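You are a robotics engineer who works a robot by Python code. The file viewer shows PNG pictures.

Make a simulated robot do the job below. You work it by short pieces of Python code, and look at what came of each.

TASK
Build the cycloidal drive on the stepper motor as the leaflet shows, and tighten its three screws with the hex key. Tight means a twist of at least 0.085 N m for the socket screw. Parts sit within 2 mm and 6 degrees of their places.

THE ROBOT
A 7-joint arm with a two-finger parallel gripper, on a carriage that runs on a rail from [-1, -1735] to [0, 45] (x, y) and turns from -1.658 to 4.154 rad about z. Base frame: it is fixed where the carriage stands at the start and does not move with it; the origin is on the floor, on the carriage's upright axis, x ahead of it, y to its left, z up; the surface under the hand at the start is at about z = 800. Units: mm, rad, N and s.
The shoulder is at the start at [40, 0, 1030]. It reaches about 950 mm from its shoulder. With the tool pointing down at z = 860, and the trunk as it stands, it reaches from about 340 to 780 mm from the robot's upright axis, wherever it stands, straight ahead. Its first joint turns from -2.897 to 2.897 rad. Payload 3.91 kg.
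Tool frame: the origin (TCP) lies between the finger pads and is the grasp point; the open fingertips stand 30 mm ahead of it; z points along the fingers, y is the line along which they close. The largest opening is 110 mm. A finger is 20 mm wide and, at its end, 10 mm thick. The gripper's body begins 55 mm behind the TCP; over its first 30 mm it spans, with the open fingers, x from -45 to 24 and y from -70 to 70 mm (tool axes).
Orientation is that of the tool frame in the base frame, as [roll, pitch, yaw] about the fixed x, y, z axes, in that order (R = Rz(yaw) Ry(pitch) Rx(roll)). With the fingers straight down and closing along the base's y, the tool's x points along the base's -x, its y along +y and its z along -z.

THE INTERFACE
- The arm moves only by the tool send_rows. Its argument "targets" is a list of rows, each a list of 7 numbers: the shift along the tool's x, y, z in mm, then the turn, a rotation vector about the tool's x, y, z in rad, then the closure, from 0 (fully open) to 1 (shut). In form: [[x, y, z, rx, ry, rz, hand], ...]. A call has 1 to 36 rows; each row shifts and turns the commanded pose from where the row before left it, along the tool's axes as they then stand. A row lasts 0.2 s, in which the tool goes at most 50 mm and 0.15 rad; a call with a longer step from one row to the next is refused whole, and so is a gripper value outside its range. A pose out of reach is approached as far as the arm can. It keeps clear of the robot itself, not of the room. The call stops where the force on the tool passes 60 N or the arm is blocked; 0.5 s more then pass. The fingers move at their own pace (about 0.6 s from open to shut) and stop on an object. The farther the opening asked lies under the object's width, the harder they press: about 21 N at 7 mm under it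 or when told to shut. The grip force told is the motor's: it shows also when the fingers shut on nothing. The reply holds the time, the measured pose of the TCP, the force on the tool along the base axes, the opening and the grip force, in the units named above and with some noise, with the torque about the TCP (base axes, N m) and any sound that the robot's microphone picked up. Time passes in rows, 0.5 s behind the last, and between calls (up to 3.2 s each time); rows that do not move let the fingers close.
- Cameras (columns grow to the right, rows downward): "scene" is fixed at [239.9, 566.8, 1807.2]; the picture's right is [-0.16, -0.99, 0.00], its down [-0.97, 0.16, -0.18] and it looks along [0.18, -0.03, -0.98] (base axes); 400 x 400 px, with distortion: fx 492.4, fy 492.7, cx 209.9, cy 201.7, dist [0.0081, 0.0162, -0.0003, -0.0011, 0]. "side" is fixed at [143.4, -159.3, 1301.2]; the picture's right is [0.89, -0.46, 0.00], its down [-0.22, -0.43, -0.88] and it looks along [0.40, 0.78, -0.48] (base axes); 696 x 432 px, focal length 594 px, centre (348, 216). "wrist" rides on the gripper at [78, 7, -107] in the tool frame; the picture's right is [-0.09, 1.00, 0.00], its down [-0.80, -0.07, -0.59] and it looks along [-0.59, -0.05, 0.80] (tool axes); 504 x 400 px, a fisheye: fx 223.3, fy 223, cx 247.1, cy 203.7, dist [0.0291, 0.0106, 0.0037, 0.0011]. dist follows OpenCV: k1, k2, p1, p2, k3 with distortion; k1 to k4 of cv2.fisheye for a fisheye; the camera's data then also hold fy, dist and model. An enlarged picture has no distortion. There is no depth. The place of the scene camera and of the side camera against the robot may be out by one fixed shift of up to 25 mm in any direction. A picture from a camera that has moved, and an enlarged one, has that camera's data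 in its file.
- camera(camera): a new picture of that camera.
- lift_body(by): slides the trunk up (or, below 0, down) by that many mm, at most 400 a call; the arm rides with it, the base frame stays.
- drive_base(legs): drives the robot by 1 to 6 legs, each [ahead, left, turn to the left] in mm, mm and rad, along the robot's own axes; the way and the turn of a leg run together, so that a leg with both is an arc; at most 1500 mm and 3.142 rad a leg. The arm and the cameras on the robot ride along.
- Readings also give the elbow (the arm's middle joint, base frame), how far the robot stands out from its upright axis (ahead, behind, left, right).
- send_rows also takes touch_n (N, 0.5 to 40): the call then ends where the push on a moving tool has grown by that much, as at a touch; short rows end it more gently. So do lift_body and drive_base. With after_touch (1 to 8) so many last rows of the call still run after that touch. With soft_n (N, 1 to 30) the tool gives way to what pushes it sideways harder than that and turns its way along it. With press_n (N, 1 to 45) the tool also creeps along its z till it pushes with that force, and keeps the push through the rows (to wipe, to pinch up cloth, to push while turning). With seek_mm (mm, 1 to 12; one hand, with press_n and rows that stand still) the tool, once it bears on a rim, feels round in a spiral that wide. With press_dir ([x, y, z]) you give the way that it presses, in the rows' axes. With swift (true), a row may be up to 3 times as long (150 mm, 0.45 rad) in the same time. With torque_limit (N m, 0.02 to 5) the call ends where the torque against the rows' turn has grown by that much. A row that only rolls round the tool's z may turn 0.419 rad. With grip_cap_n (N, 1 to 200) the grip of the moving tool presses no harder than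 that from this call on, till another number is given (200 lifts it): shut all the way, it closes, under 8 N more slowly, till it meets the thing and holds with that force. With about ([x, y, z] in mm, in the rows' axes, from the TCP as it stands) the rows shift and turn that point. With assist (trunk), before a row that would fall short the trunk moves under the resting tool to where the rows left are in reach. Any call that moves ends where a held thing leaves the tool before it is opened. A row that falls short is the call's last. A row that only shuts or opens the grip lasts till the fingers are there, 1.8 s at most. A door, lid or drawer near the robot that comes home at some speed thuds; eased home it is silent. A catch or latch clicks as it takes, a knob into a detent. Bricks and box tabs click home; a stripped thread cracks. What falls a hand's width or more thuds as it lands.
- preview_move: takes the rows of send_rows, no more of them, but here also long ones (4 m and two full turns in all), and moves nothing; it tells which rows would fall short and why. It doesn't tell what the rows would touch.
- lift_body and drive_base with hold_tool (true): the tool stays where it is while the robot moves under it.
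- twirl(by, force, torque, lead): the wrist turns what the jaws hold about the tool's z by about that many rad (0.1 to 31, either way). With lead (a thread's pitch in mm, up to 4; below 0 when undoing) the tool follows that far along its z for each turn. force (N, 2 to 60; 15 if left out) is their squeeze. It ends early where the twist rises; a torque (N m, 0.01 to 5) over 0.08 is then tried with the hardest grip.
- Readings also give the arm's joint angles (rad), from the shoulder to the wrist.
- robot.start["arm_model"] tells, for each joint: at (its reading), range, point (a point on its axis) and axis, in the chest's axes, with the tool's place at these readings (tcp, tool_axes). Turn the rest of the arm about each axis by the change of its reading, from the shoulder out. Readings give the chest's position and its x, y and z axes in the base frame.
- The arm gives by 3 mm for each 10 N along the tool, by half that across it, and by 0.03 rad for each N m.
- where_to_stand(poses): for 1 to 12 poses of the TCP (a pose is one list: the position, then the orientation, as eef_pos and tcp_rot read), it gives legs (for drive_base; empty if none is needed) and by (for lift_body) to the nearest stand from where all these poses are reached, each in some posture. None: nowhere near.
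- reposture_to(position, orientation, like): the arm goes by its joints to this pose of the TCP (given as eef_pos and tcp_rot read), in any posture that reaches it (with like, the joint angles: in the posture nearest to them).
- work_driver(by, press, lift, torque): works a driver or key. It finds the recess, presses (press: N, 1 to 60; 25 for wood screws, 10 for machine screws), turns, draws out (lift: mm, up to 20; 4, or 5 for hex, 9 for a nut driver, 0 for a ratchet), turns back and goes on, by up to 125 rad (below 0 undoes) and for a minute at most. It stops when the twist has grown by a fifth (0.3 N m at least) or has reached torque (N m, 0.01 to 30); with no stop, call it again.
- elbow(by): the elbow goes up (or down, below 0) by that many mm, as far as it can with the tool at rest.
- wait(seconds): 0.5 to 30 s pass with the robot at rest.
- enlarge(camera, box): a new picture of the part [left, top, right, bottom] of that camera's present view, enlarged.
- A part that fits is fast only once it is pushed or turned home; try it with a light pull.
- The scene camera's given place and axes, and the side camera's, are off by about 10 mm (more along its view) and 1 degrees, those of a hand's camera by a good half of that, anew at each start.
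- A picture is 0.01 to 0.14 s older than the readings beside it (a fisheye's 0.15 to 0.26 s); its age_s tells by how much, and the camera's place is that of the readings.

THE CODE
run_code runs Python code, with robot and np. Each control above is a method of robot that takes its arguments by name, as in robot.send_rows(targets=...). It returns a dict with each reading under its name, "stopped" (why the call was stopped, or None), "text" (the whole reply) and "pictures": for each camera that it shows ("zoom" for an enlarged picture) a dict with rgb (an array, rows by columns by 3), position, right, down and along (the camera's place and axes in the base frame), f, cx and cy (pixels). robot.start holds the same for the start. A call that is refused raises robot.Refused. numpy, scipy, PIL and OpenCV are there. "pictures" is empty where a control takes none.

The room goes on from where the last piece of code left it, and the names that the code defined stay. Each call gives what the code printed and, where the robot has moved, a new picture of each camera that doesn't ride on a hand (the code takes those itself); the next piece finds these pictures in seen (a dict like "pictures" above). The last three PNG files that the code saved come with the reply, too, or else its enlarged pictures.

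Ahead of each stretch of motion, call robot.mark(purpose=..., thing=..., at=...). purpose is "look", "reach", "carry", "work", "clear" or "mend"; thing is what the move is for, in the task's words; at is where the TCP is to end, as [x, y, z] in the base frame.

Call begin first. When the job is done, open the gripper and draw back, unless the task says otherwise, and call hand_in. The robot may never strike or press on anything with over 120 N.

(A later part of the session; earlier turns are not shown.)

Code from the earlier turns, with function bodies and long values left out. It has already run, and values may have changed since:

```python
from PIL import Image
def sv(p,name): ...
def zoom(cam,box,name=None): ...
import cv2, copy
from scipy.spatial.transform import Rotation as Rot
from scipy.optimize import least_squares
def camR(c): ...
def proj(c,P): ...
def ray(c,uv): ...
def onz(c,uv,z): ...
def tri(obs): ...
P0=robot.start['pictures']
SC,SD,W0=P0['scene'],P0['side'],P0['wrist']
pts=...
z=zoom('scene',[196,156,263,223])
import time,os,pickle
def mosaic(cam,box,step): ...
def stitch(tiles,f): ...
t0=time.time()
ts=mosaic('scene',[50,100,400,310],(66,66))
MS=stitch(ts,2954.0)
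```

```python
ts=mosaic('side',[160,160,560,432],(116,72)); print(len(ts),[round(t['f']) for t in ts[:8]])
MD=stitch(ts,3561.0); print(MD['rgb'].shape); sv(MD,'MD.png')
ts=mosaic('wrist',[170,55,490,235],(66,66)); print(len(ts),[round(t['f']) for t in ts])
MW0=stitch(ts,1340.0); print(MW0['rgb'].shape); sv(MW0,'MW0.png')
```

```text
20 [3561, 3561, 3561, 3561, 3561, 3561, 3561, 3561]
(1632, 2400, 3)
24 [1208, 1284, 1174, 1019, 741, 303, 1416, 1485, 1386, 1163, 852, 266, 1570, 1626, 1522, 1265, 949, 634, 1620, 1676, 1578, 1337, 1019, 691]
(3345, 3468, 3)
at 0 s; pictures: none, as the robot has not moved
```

View /workdir/runs/start0/MS.png

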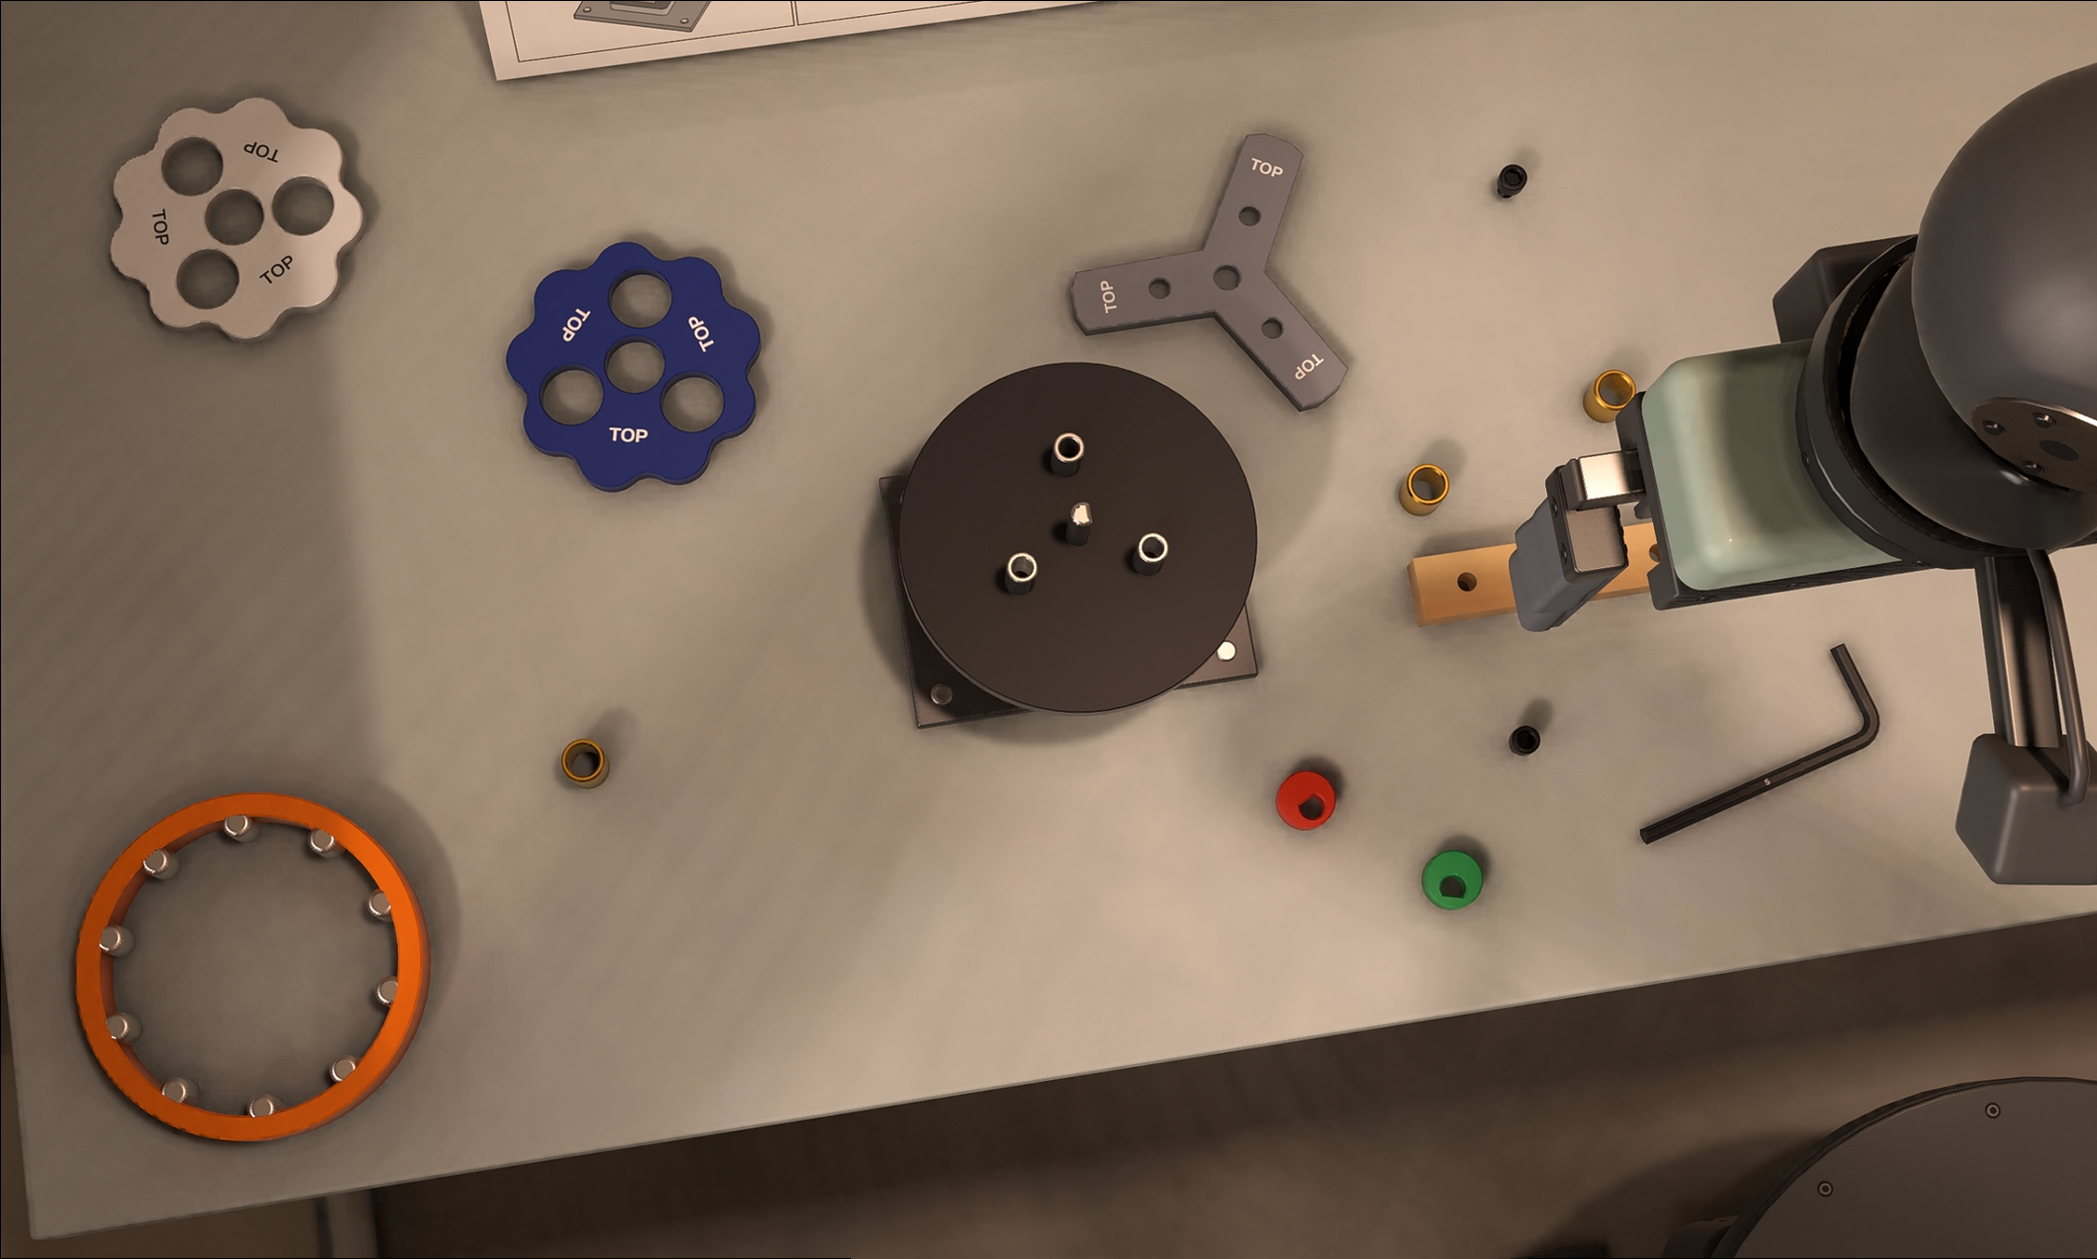

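View /workdir/runs/start0/MD.png

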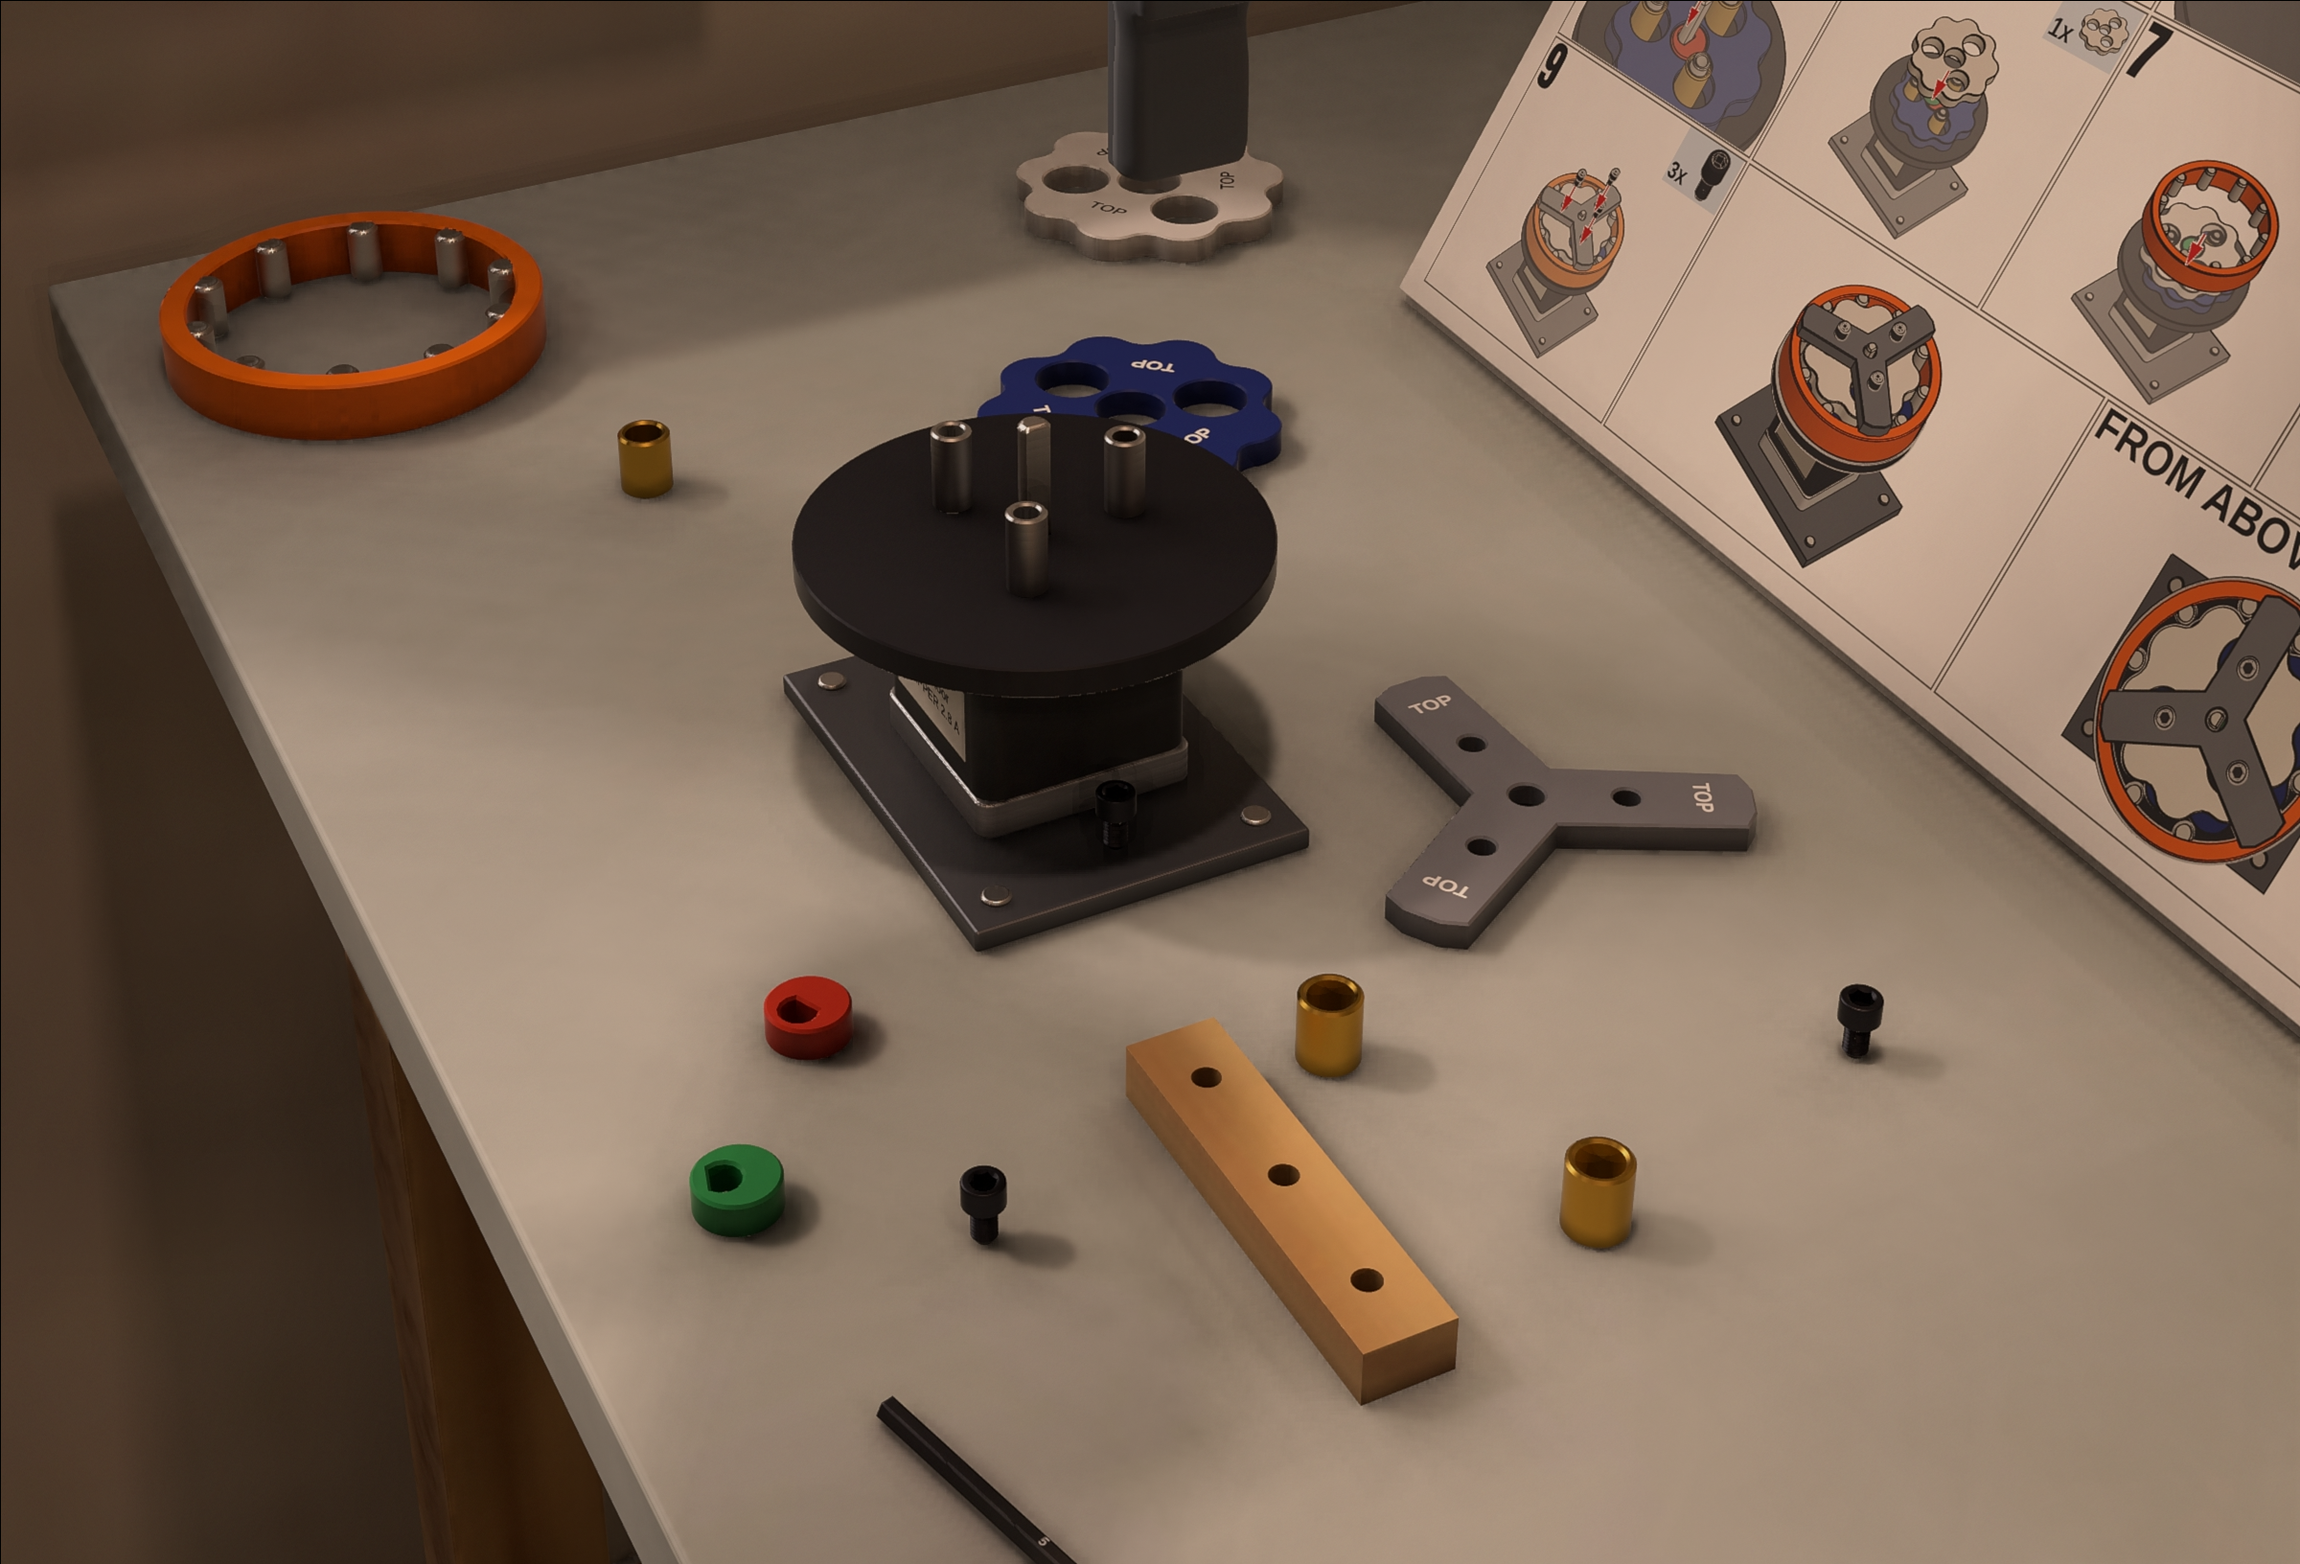

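View /workdir/runs/start0/MW0.png

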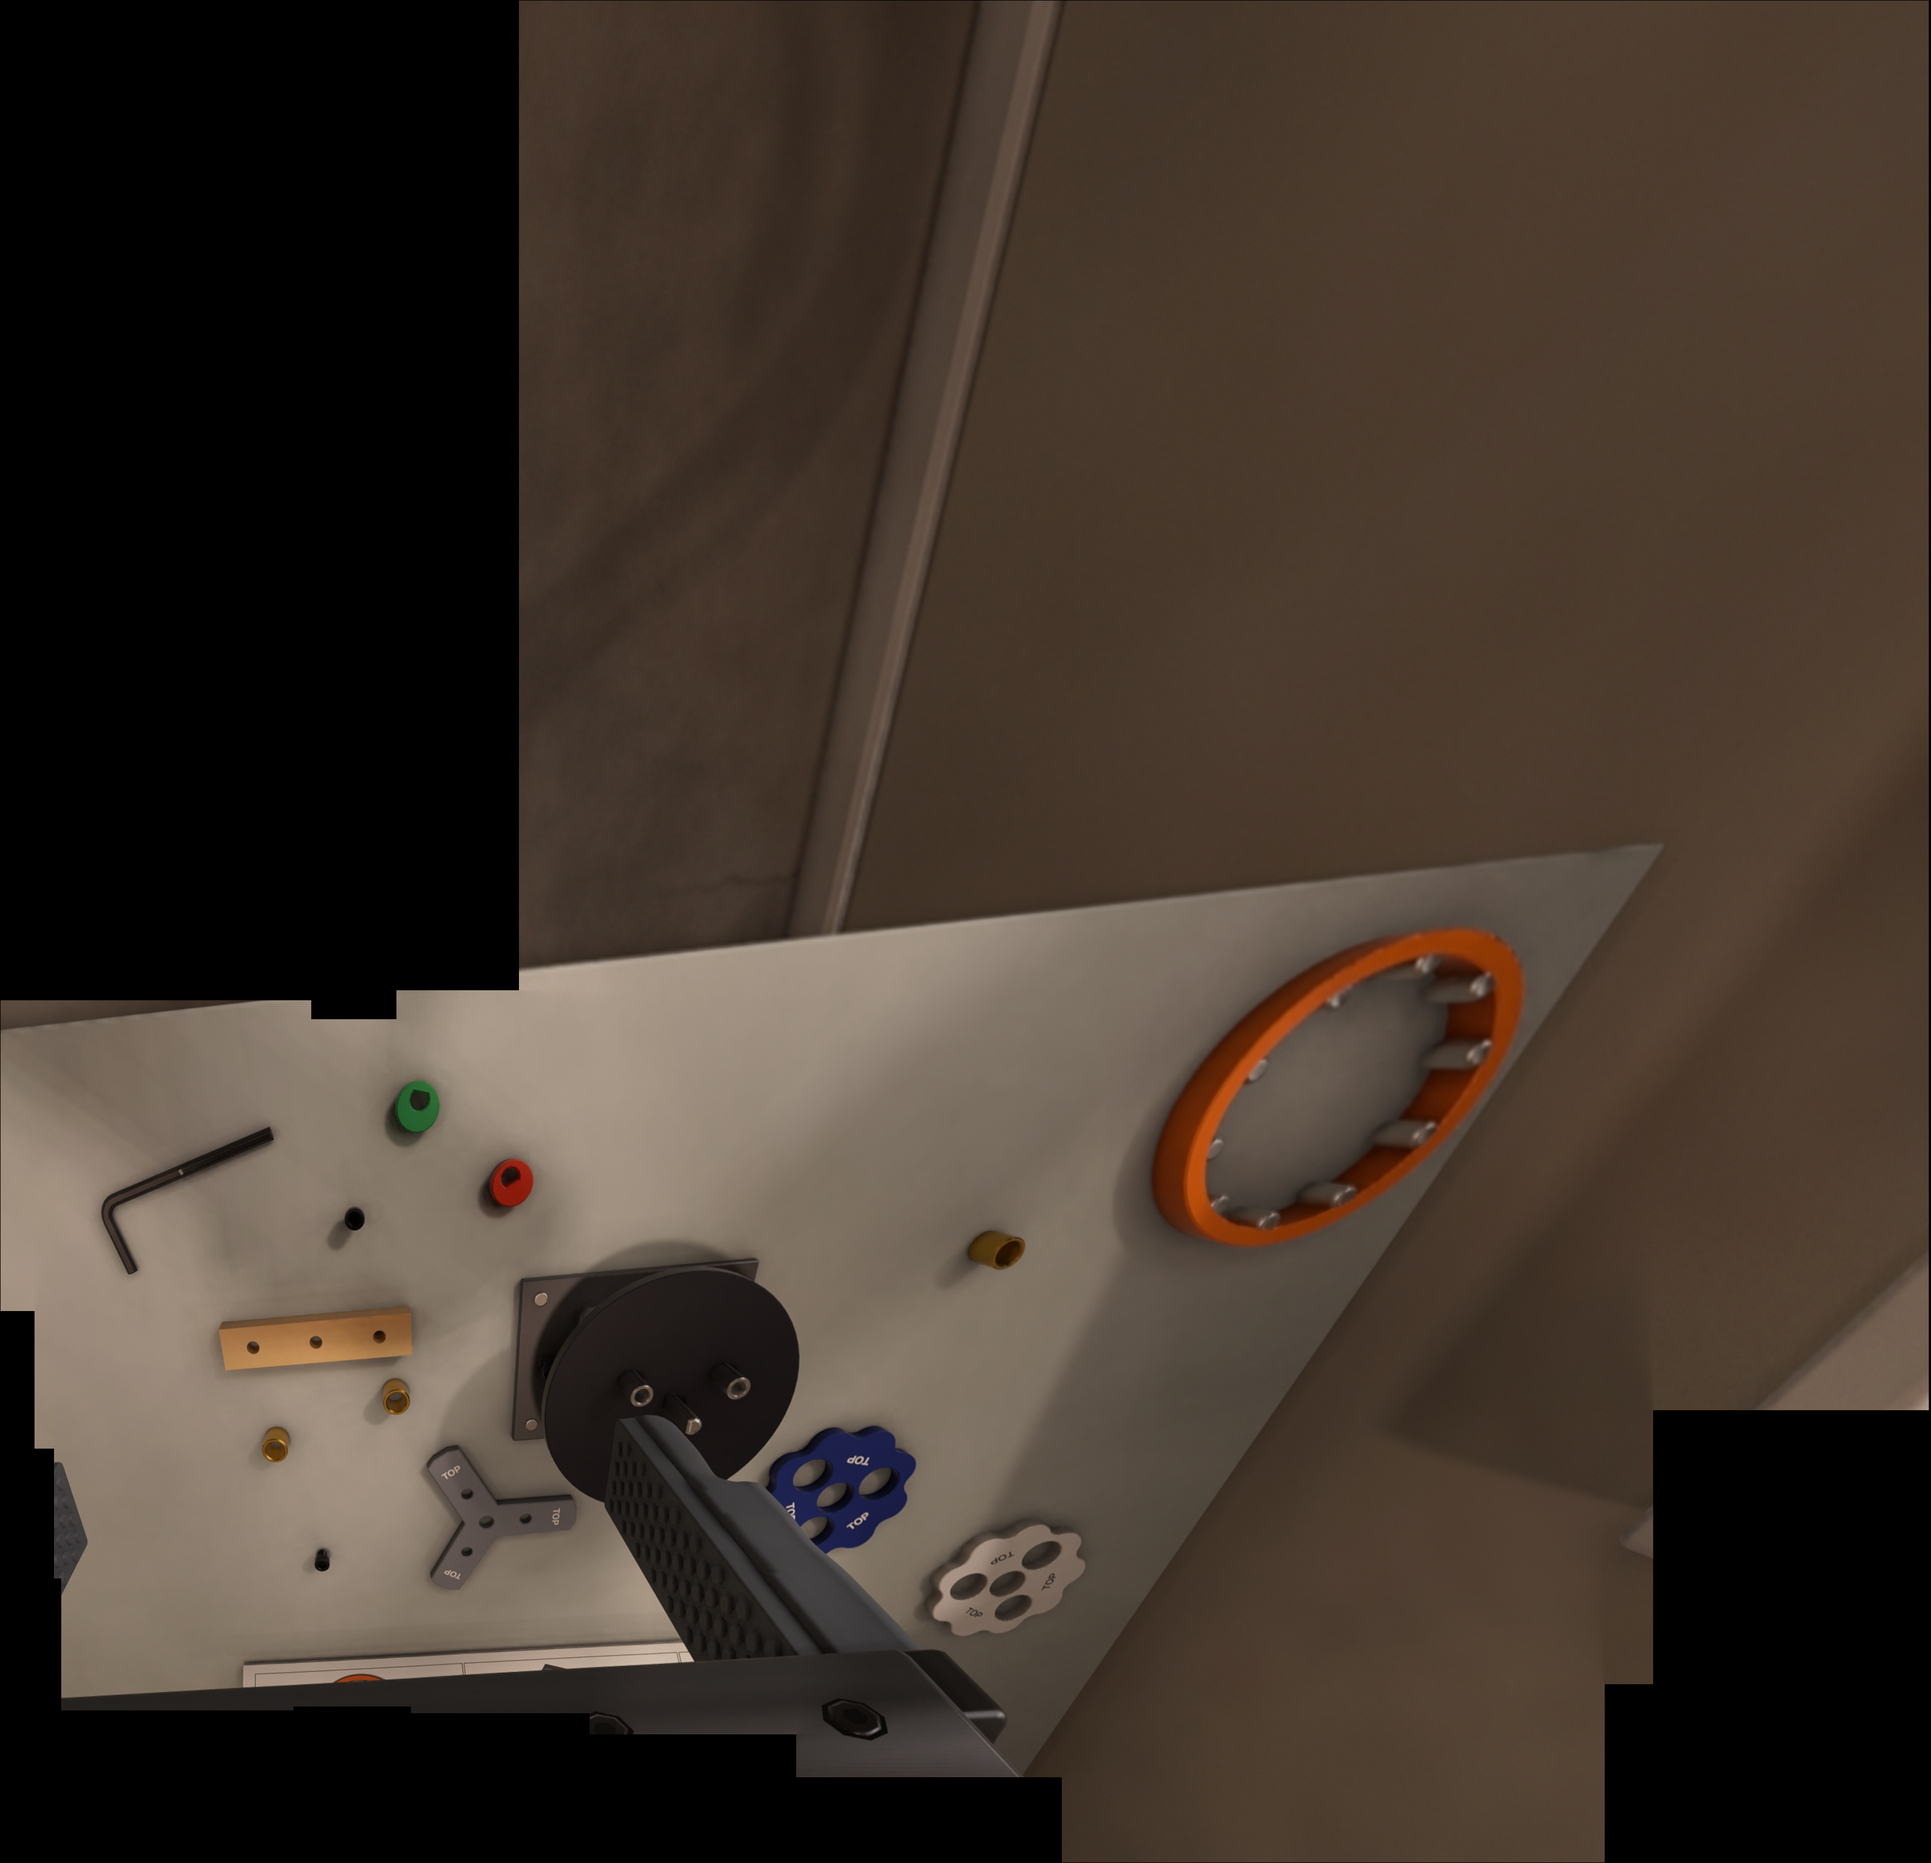

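```python
kD=2400/2324; kW=3468/1960
raw={
'postA':((1152.5,548),(1037,517.5),(651.5,1415)),'postB':((1068.5,447),(1136.5,440),None),'postC':((1022,567),(960.5,436),(750,1407.5)),
'st0':((1226,277),(1542,802.5),(493.5,1543.5)),'st1':((1159,288),(1487,750.5),(533.5,1540.5)),'st2':((1249.5,215.5),(1643,805),(473.5,1573.5)),'st3':((1271.5,327.5),(1497,855),(474,1515.5)),
'slA':((1427,484.5),(1344,1003),(402,1421)),'slB':((1614,389.5),(1617,1170),(279,1470.5)),'slC':((582.5,760),(650.5,437),(1023,1271)),
'red':((1306,800),(816,1014),(520,1199.5)),'green':((1453,880),(744.5,1187),(424.5,1122)),
'scr1':((1525.5,740),(993.5,1193),(360,1236)),'scr2':((1513,178),(1880.5,1008),(327,1586)),
'bh1':((1466.5,582),(1218.5,1088),(385,1356)),'bh2':(None,(1297,1187),(320.5,1361.5)),'bh3':(None,(1381,1293),(257,1367)),
'bs1':((1226,651),(1006.5,903),(549,1318)),'bs2':((941,694),(840,686),None),'bs3':(None,(1269,822),(539.5,1445)),
'k5':((1767,782),(1054.5,1557),(183.5,1189)),
'bl0':((634,365),(1142,411),(845,1517)),'bl1':((571,395),(1082.5,383),(889,1503)),'bl2':((640,297),(1222.5,401),None),
'wh1':((303,205),(1196.5,212),(983,1609)),'wh2':((207,278),(1087,181),(1057,1577)),
'leaf':((497,79),(1415,291),None)}
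def Rtool(rpy): return Rot.from_euler('xyz',rpy).as_matrix()
def adj(c,d):   # d: rotvec (camera axes), shift (camera axes)
    c2={k:v for k,v in c.items()}; R=camR(c); R2=R@Rot.from_rotvec(d[:3]).as_matrix()
    c2['position']=c['position']+R@d[3:6]; c2['right'],c2['down'],c2['along']=R2.T; return c2
obs=[]
for n,(a,b,c) in raw.items():
    if a: obs.append(('S',MS,n,np.array(a,float)))
    if b: obs.append(('D',MD,n,(np.array(b)+.5)*kD-.5))
    if c: obs.append(('W',MW0,n,(np.array(c)+.5)*kW-.5))
names=list(raw); X0=np.array([tri([(c,uv) for k,c,m,uv in obs if m==n])[0] for n in names])
groups=[['postA','postB','postC'],['st0','st1','st2','st3'],['slA','slB','slC'],['red','green'],['scr1','scr2'],['bh1','bh2','bh3'],['bs1','bs2','bs3'],['bl0','bl1','bl2','wh1','wh2']]
def res(p):
    D={'S':p[0:6],'D':p[6:12],'W':p[12:18]}; sh=p[18:21]; X=p[21:].reshape(-1,3); r=[]
    for k,c,n,uv in obs: r+=list((proj(adj(c,D[k]),X[names.index(n)])[0]-uv)/(1.0 if k!='W' else 1.5))
    for k,c in (('S',MS),('D',MD)):
        r+=list(D[k][:3]/0.012); r+=list((D[k][3:]-camR(c).T@sh)/np.array([8,8,12]))
    r+=list(D['W'][:3]/0.007)+list(D['W'][3:]/np.array([4,4,6]))+list(sh/12)
    for g in groups:
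        zs=np.array([X[names.index(n),2] for n in g]); r+=list((zs-zs.mean())/0.15)
    return np.array(r)
s=least_squares(res,np.r_[np.zeros(21),X0.ravel()],x_scale=np.r_[[.001]*3,[1]*3,[.001]*3,[1]*3,[.001]*3,[1]*3,np.ones(3+X0.size)])
p=s.x; print(s.cost); print(np.degrees(p[0:3]),p[3:6],np.degrees(p[6:9]),p[9:12],np.degrees(p[12:15]),p[15:18],p[18:21])
XP=dict(zip(names,p[21:].reshape(-1,3)))
for n in names: print(n,XP[n])
print(np.round(s.fun[:2*len(obs)],1))
CAL={'S':p[0:6],'D':p[6:12],'W':p[12:18]}
```

```text
21.91828883266112
[ 0.87  0.86 -0.46] [-5.26  6.09 -3.48] [ 0.27 -0.56 -0.11] [-13.66  -3.93  -1.69] [ 0.04 -0.56 -0.21] [-0.55  0.5   1.63] [-7.05  5.63  2.58]
postA [425.12 463.97 885.07]
postB [462.15 485.14 885.07]
postC [425.26 506.49 885.04]
st0 [535.73 411.19 801.65]
st1 [535.44 435.66 801.67]
st2 [557.04 399.02 801.69]
st3 [514.72 398.5  801.63]
slA [447.54 356.82 812.18]
slB [471.   285.35 812.17]
slC [397.39 659.96 812.19]
red [346.48 417.14 802.38]
green [311.56 372.37 802.39]
scr1 [354.24 340.   809.54]
scr2 [554.08 304.6  809.51]
bh1 [412.15 349.14 807.81]
bh2 [412.09 314.99 807.78]
bh3 [411.99 280.97 807.78]
bs1 [402.32 435.15 801.29]
bs2 [402.56 535.45 801.3 ]
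bs3 [472.67 434.98 801.26]
k5 [327.89 257.53 799.  ]
bl0 [535.61 623.6  802.84]
bl1 [527.95 646.87 802.79]
bl2 [559.84 618.51 802.86]
wh1 [612.05 732.27 802.84]
wh2 [590.34 768.86 802.85]
leaf [650.22 658.23 799.16]
[-0.  -0.3 -0.4  0.2 -0.   0.3 -0.1  0.   0.   0.1 -0.2  0.4  0.  -0.6 -0.7 -0.   0.3 -0.1  0.  -0.1  0.3 -0.2 -0.1 -0.2  0.1 -0.  -0.1 -0.6 -0.3  0.   0.1
  0.3  0.1 -0.1  0.2  0.2  0.2 -0.5 -0.  -0.5  0.4  0.  -0.3  0.2  0.6  0.8  0.3  0.3 -0.2  0.1  0.3  1.  -0.4 -0.1 -0.1 -0.3 -0.7 -0.4  0.1 -0.2 -0.3  0.
  0.   0.3 -0.1 -0.4 -0.5  0.1 -0.2  0.5 -0.2  0.  -0.2  0.2 -0.1  0.4  0.1 -0.4 -0.5  0.1 -0.3  0.8 -0.4  0.   0.4  0.1 -0.1 -0.8  0.3 -0.2 -0.1 -0.7  0.3
 -0.3 -0.1 -0.7 -0.2 -0.3  0.1 -0.  -0.2 -0.5 -0.2  0.3  0.3  0.1 -0.1 -0.3 -0.4  0.  -0.2  0.3  0.5 -0.1 -0.  -0.6  0.9 -0.4 -0.3  1.2  2.2  1.4  1.3  0.1
  0.3  0.4  2.3  1.1 -0.3  0.3  0.3  0.2 -0.5  0.2  0.1 -0.7 -1.2 -0.9 -0.5  0.1 -0.1 -0.4 -1.1 -0.4 -0.   0.1  0.1 -0. ]
at 0 s; pictures: none, as the robot has not moved
```

```python
cS=adj(MS,CAL['S']); cD=adj(MD,CAL['D'])
print('ring',onz(cS,[250,966],813), 'white',onz(cS,[234,216],802.8))
print('table corner',tri([(cS,(32,1238)),(cD,np.array((50,291))*kD)]), onz(cS,[2090,913],794.5))
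def Rdown(yaw,tilt=0.0):
    # yaw: heading of the tool's -x (away from the hand camera); tilt>0: fingers point ahead along that heading
    return Rot.from_euler('z',yaw).as_matrix()@Rot.from_euler('y',-tilt).as_matrix()@np.diag([-1.,1,-1])
def rpy(R): return Rot.from_matrix(R).as_euler('xyz')
def pose(p,R): return [float(a) for a in np.r_[p,rpy(R)]]
print(rpy(Rdown(0)),Rdown(0,0.5)[:,2])
def wts(ps):
    r=robot.where_to_stand(poses=ps); print(r['text'])
for name,xy in (('ring',(325,735)),('blue',(535.6,623.6)),('white',(610,757)),('slC',(397,660))):
    yaw=np.arctan2(xy[1]-45,xy[0])
    for tilt in (0,15,25,35,45,55,65):
        R=Rdown(yaw,np.radians(tilt)); tip=np.array([*xy,797+10*np.sin(np.radians(tilt))]); 
        r=robot.where_to_stand(poses=[pose(tip-R[:,2]*26,R)]); print(name,tilt,r['text'].replace('\n',' | '))
```

```text
ring [345.52 778.78 813.  ] white [611.79 756.74 802.8 ]
table corner (array([268.97, 864.84, 793.28]), [np.float64(0.06008063744077847), np.float64(0.060080637440649856)]) [266.23 154.95 794.5 ]
[3.14 0.   3.14] [ 0.48  0.   -0.88]
ring 0 legs: None | by: None
ring 15 legs: [[0.0, 49.9, 0.0]] | by: 0.0
ring 25 legs: [[0.0, 49.9, 0.0]] | by: 0.0
ring 35 legs: [[0.0, 49.9, 0.0]] | by: 0.0
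ring 45 legs: [[0.0, 49.9, 0.0]] | by: 0.0
ring 55 legs: [[0.0, 49.9, 0.0]] | by: 0.0
ring 65 legs: [] | by: 0.0
blue 0 legs: None | by: None
blue 15 legs: [[0.0, 49.9, 0.0]] | by: 0.0
blue 25 legs: [[0.0, 49.9, 0.0]] | by: 0.0
blue 35 legs: [[0.0, 49.9, 0.0]] | by: 0.0
blue 45 legs: [[0.0, 49.9, 0.0]] | by: 0.0
blue 55 legs: [[0.0, 49.9, 0.0]] | by: 0.0
blue 65 legs: [[0.0, 49.9, 0.0]] | by: 0.0
white 0 legs: None | by: None
white 15 legs: None | by: None
white 25 legs: None | by: None
white 35 legs: None | by: None
white 45 legs: None | by: None
white 55 legs: [[0.0, 49.9, 0.0], [0.0, 0.0, 1.047]] | by: -100.0
white 65 legs: [[0.0, 49.9, 0.0]] | by: -100.0
slC 0 legs: [[0.0, 49.9, 0.0], [0.0, 0.0, 0.262]] | by: 0.0
slC 15 legs: [[0.0, 49.9, 0.0]] | by: 0.0
slC 25 legs: [[0.0, 49.9, 0.0]] | by: 0.0
slC 35 legs: [[0.0, 49.9, 0.0]] | by: 0.0
slC 45 legs: [] | by: 0.0
slC 55 legs: [] | by: 0.0
slC 65 legs: [] | by: 0.0
at 0 s; pictures: scene, side
```

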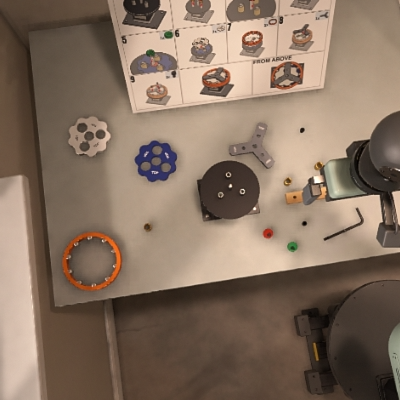

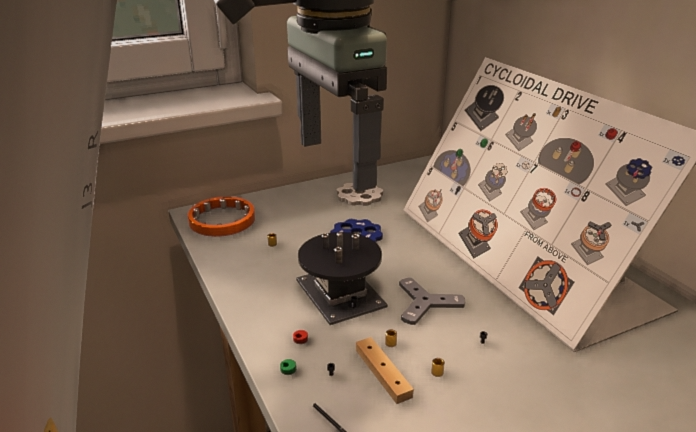

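```python
def samp(c,P):
    uv=proj(c,P.reshape(-1,3)).astype(np.float32).reshape(P.shape[0],P.shape[1],2)
    return cv2.remap(np.ascontiguousarray(c['rgb']),uv[...,0],uv[...,1],cv2.INTER_CUBIC)
def ortho(c,cen,half,ppm=10,grid=5,gam=1.0,ax=None):
    # picture: right = ax0 (default +x), up = ax1 (default +y)
    a0,a1=(np.array([1.,0,0]),np.array([0,1.,0])) if ax is None else ax
    hx,hy=(half,half) if np.isscalar(half) else half
    u=np.arange(-hx*ppm,hx*ppm+1)/ppm; v=np.arange(hy*ppm,-hy*ppm-1,-1)/ppm
    P=np.asarray(cen,float)+u[None,:,None]*a0+v[:,None,None]*a1
    im=samp(c,P)
    if gam!=1: im=(255*(im/255.)**gam).astype(np.uint8)
    im=np.ascontiguousarray(im)
    if grid:
        for gx in np.arange(-(hx//grid)*grid,hx+.1,grid):
            for gy in np.arange(-(hy//grid)*grid,hy+.1,grid):
                x=int(round((gx+hx)*ppm)); y=int(round((hy-gy)*ppm))
                if gx==0 and gy==0: cv2.drawMarker(im,(x,y),(0,255,255),cv2.MARKER_CROSS,9,1)
                else: cv2.circle(im,(x,y),1,(0,255,255),-1)
    return im
def show(ims,name,cols=None):
    cols=cols or len(ims); h=max(i.shape[0] for i in ims); w=max(i.shape[1] for i in ims); rows=-(-len(ims)//cols)
    out=np.zeros((rows*(h+4),cols*(w+4),3),np.uint8)
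    for k,i in enumerate(ims): out[(k//cols)*(h+4):(k//cols)*(h+4)+i.shape[0],(k%cols)*(w+4):(k%cols)*(w+4)+i.shape[1]]=i
    Image.fromarray(out).save(name)
def vax(c,p):
    d=np.asarray(p)-c['position']; d[2]=0; d/=np.linalg.norm(d); return (np.array([d[1],-d[0],0]),np.array([0,0,1.]))
MC=(XP['postA']+XP['postB']+XP['postC'])/3; print(MC,[np.linalg.norm(XP[k]-MC) for k in ('postA','postB','postC')])
print('shaft',tri([(cS,(1080.5,514.5)),(cD,np.array((1045,430))*kD)]))
sh=np.r_[MC[:2],893.]
show([ortho(cS,sh,12,16,2),ortho(cS,XP['red'],12,16,2),ortho(cS,XP['green'],12,16,2),ortho(cD,sh,12,16,2),ortho(cD,XP['red'],12,16,2),ortho(cD,XP['green'],12,16,2)],'a.png',3)
show([ortho(cD,XP[k]-[0,0,10],(12,18),12,2,0.6,vax(cD,XP[k])) for k in ('postA','slA','red','scr1')],'b.png')
```

```text
[437.51 485.2  885.06] [np.float64(24.57835387345944), np.float64(24.640387813458272), np.float64(24.561713596708632)]
shaft (array([437.74, 485.77, 893.94]), [np.float64(0.22971475093159544), np.float64(0.22971475093146104)])
at 0 s; pictures: a.png, b.png
```

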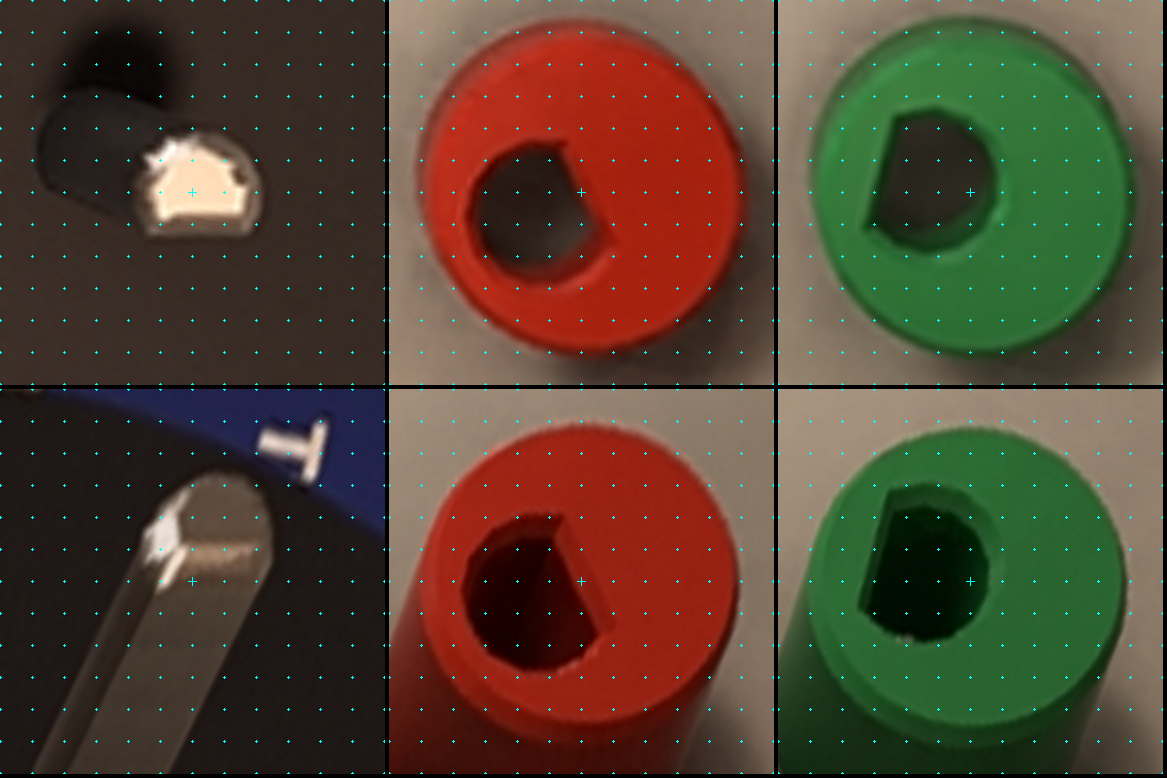

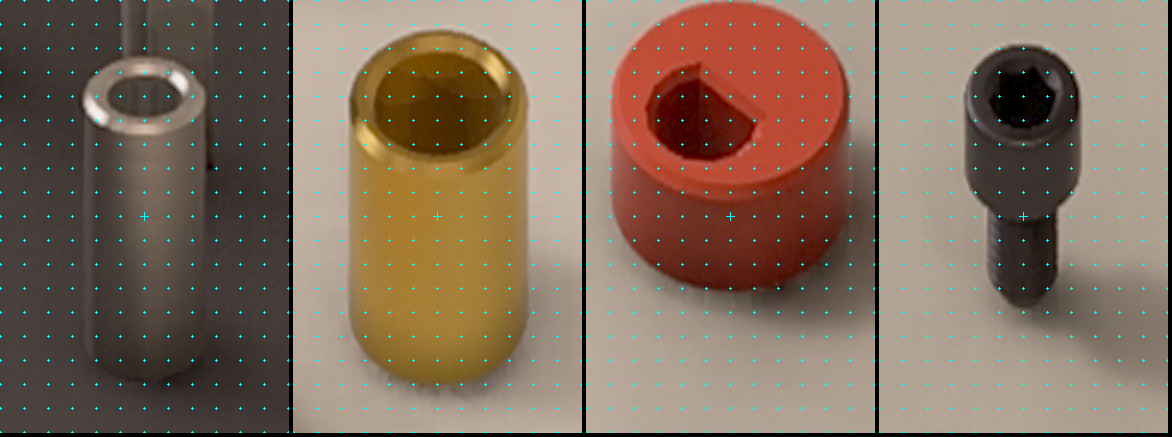

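```python
for i in range(3):
    r=robot.camera(camera='wrist'); print(r.keys(), r['text']); print(r['pictures']['wrist']['position'],np.round(r['pictures']['wrist']['along'],4).tolist())
AM=robot.start['arm_model']
qa=np.array(AM['at']); QR=np.array(AM['range']); AP=np.array(AM['point']); AX=np.array(AM['axis']); AX/=np.linalg.norm(AX,axis=1)[:,None]
def fk(q,chest=(0,45,1030,0.95),full=False):
    R=np.eye(3); t=np.zeros(3); pts=[]
    for i in range(7):
        pts.append(R@AP[i]+t)
        Ri=Rot.from_rotvec(AX[i]*(q[i]-qa[i])).as_matrix(); t=R@(AP[i]-Ri@AP[i])+t; R=R@Ri
    Rc=Rot.from_euler('z',chest[3]).as_matrix(); pc=np.array(chest[:3],float)
    p=Rc@(R@np.array(AM['tcp'])+t)+pc; Rt=Rc@R@np.array(AM['tool_axes']).T
    return (p,Rt,np.array([Rc@a+pc for a in pts])) if full else (p,Rt)
def ik(p,R,q0,chest=(0,45,1030,0.95),w=0.3):
    def f(q):
        a,b=fk(q,chest); return np.r_[a-p,200*Rot.from_matrix(b@R.T).as_rotvec(),w*(q-q0)]
    s=least_squares(f,np.clip(q0,QR[:,0]+.011,QR[:,1]-.011),bounds=(QR[:,0]+.01,QR[:,1]-.01)); return s.x,np.linalg.norm(s.fun[:6])
print(fk(np.array(robot.start['joint angles']),(0,0,1030,0)))
show([ortho(cS,XP['bl0'],46,6,0),ortho(cS,[611.8,756.7,802.8],46,6,0)],'a.png')
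show([ortho(cS,[345.5,778.8,813],64,5,10),ortho(cD,[345.5,778.8,813],64,5,10)],'b.png')
zoom('side',[290,70,420,215],'c.png')
```

```text
dict_keys(['stopped', 'text', 'taken', 'pictures']) taken
[ 286.   337.9 1214.3] [0.5922, -0.0499, -0.8043]
dict_keys(['stopped', 'text', 'taken', 'pictures']) taken
[ 286.   337.9 1214.3] [0.5922, -0.0499, -0.8043]
dict_keys(['stopped', 'text', 'taken', 'pictures']) taken
[ 286.   337.9 1214.3] [0.5922, -0.0499, -0.8043]
(array([ 363.3 ,  331.91, 1108.2 ]), array([[-1.,  0., -0.],
       [ 0.,  1.,  0.],
       [ 0.,  0., -1.]]))
at 0 s; pictures: a.png, b.png, c.png
```

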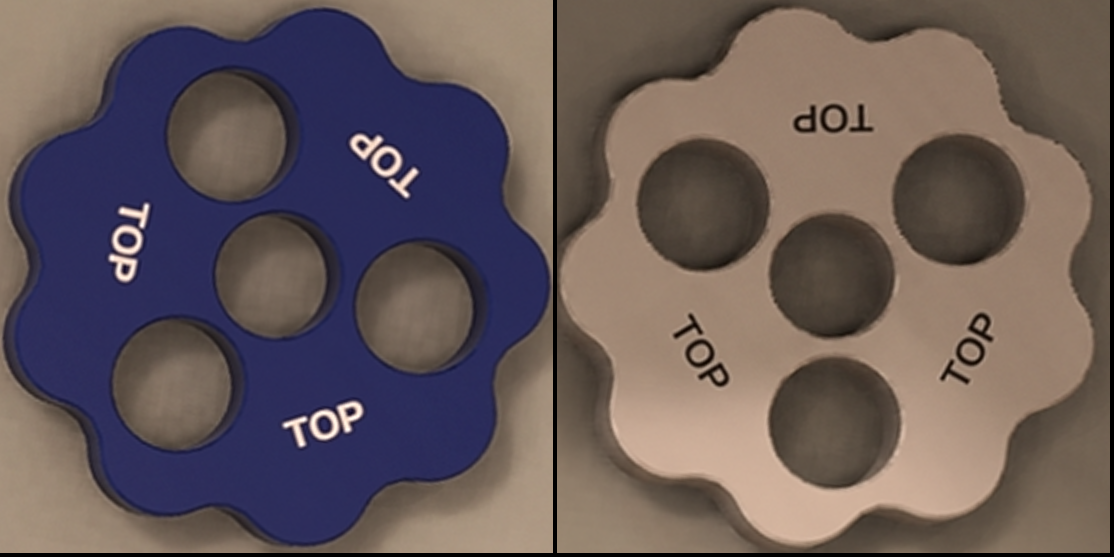

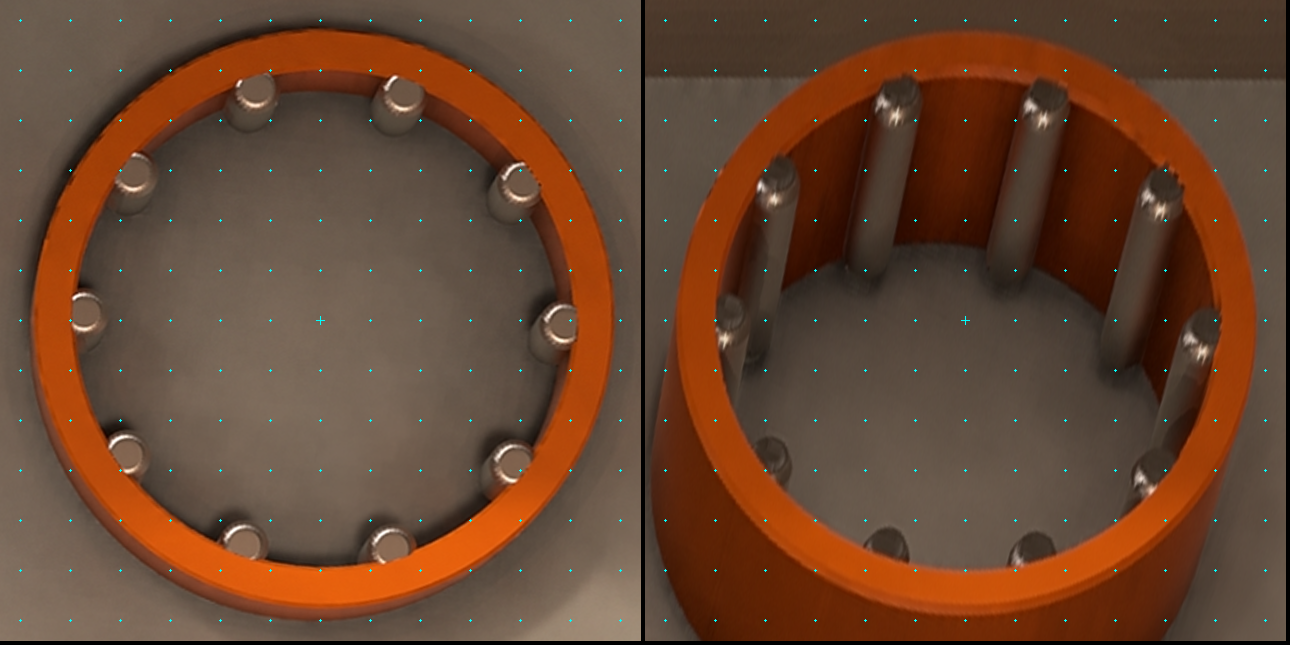

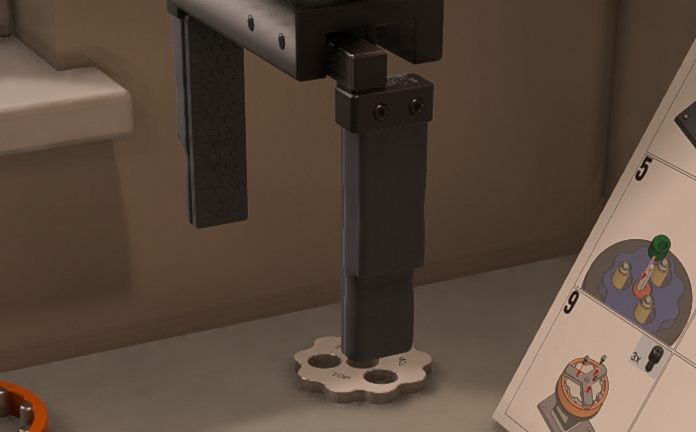

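```python
rng=np.random.default_rng(0)
def iks(p,R,chest,n=25):
    out=[]
    for i in range(n):
        q0=rng.uniform(QR[:,0],QR[:,1])*np.array([.3,.5,.4,.8,1,.8,1])+np.array([0,.3,0,0,0,0,0])
        q,e=ik(p,R,q0,chest,w=0.05)
        if e<0.3: out.append(q)
    return out
dg=np.radians
for zc in (1030,980,930):
  for tilt in (42,46,50,54,58):
    ch=(0,45,zc,0.92); hd=dg(51)
    R=Rdown(hd+np.pi,-dg(tilt)); c=np.array([611.8,756.7,0])-5.6*np.array([np.cos(hd),np.sin(hd),0])
    corner=np.r_[c[:2],795.3]; tip=corner+10*R[:,0]; p=tip-30*R[:,2]
    wr=p-205*R[:,2]; shd=np.array([40*np.cos(.92),45+40*np.sin(.92),zc])
    print(zc,tilt,'wrist',wr,'dist',np.linalg.norm(wr-shd).round(1))
print(max(np.linalg.norm(fk(np.array([0,0,0,q4,0,0,0]),full=True)[2][5]-fk(np.zeros(7),full=True)[2][1]) for q4 in np.linspace(0.04,0.6,50)))
for q4 in (.1,.2,.3,.4,.5,.6): print(q4,np.linalg.norm(fk(np.array([0,0,0,q4,0,0,0]),full=True)[2][5]-fk(np.zeros(7),full=True)[2][1]))
zoom('scene',[0,150,130,400],'a.png')
```

```text
1030 42 wrist [513.99 635.92 976.63] dist 745.2
1030 46 wrist [506.26 626.37 965.74] dist 733.8
1030 50 wrist [499.03 617.44 954.02] dist 723.5
1030 54 wrist [492.33 609.17 941.52] dist 714.4
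1030 58 wrist [486.19 601.59 928.31] dist 706.5
980 42 wrist [513.99 635.92 976.63] dist 743.3
980 46 wrist [506.26 626.37 965.74] dist 731.1
980 50 wrist [499.03 617.44 954.02] dist 720.0
980 54 wrist [492.33 609.17 941.52] dist 709.9
980 58 wrist [486.19 601.59 928.31] dist 701.0
930 42 wrist [513.99 635.92 976.63] dist 744.7
930 46 wrist [506.26 626.37 965.74] dist 731.9
930 50 wrist [499.03 617.44 954.02] dist 719.9
930 54 wrist [492.33 609.17 941.52] dist 709.0
930 58 wrist [486.19 601.59 928.31] dist 699.1
743.9258447184784
0.1 742.9328621515424
0.2 743.9258447184784
0.3 743.0607283387479
0.4 740.3396800051672
0.5 735.7695156971578
0.6 729.3616837575894
at 0 s; pictures: a.png
```

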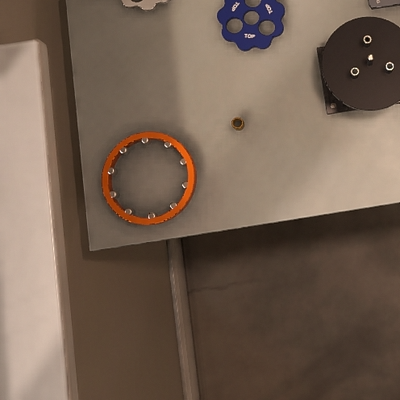

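```python
print('sill',tri([(adj(SC,CAL['S']),(23,176)),(adj(SD,CAL['D']),(281,97))]))
LOG=[]; ST={}
def upd(r,quiet=False):
    if 'eef_pos' in r:
        ST['p']=np.array(r['eef_pos'],float); ST['R']=Rtool(r['tcp_rot']); ST['r']=r; ST['q']=np.array(r['joint angles']); LOG.append({k:v for k,v in r.items() if k!='pictures'})
    if not quiet:
        R=ST['R']
        print('t',r.get('time'),'p',ST['p'],'rpy',r['tcp_rot'],'F',r['ft_force'],'M',r['moment'],'w',r['width'],'g',r['grasp_force'],'q',ST['q'],'stop',r['stopped'])
        known=('time','eef_pos','tcp_rot','ft_force','moment','width','grasp_force','joint angles','elbow','trunk travel','robot x','stands out','chest')
        ex=[l for l in r['text'].split('\n') if not l.startswith(known)]
        if ex: print('   ',ex)
    return r
upd(robot.start)
robot.mark(purpose='reach',thing='first brass sleeve',at=[363.5,332.5,1108.6])
r=robot.drive_base(legs=[[0,45,0],[0,0,0.92]],hold_tool=True); print(r['text']); upd(r,True); print(r['pictures'].keys())
```

```text
sill (array([491.89, 843.02, 982.07]), [np.float64(1.8802240592948944), np.float64(1.8802240592948125)])
t 0.0 p [ 363.5  332.5 1108.6] rpy [-3.14, 0.0, 3.141] F [0.2, 0.2, 0.9] M [0.02, 0.04, -0.04] w 110.1 g 0.0 q [-0.27  0.23  0.63  1.71 -0.14  1.24  0.93] stop None
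time: 8.9
eef_pos: [368.6, 326.5, 1108.2]
tcp_rot: [-3.141, -0.002, 3.13]
ft_force: [0.6, -0.5, 0.2]
moment: [0.0, 0.01, -0.01]
width: 110.1
grasp_force: 0.0
joint angles: [0.349, 0.096, 0.079, 1.834, -0.007, 1.213, 0.649]
elbow: [86.2, 117.3, 1401.8]
trunk travel left (down, up): [-475.0, 115.0]
robot x, y, heading: [0.1, 40.9, 0.904]
stands out: [510.0, 1638.0, 281.0, 1320.0]
chest position: [0.6, 44.7, 1030.2]
chest axes: [[0.6172, 0.7868, 0.0], [-0.7868, 0.6172, 0.0], [0.0, 0.0, 1.0]]
dict_keys([])
at 9 s; pictures: scene, side
```

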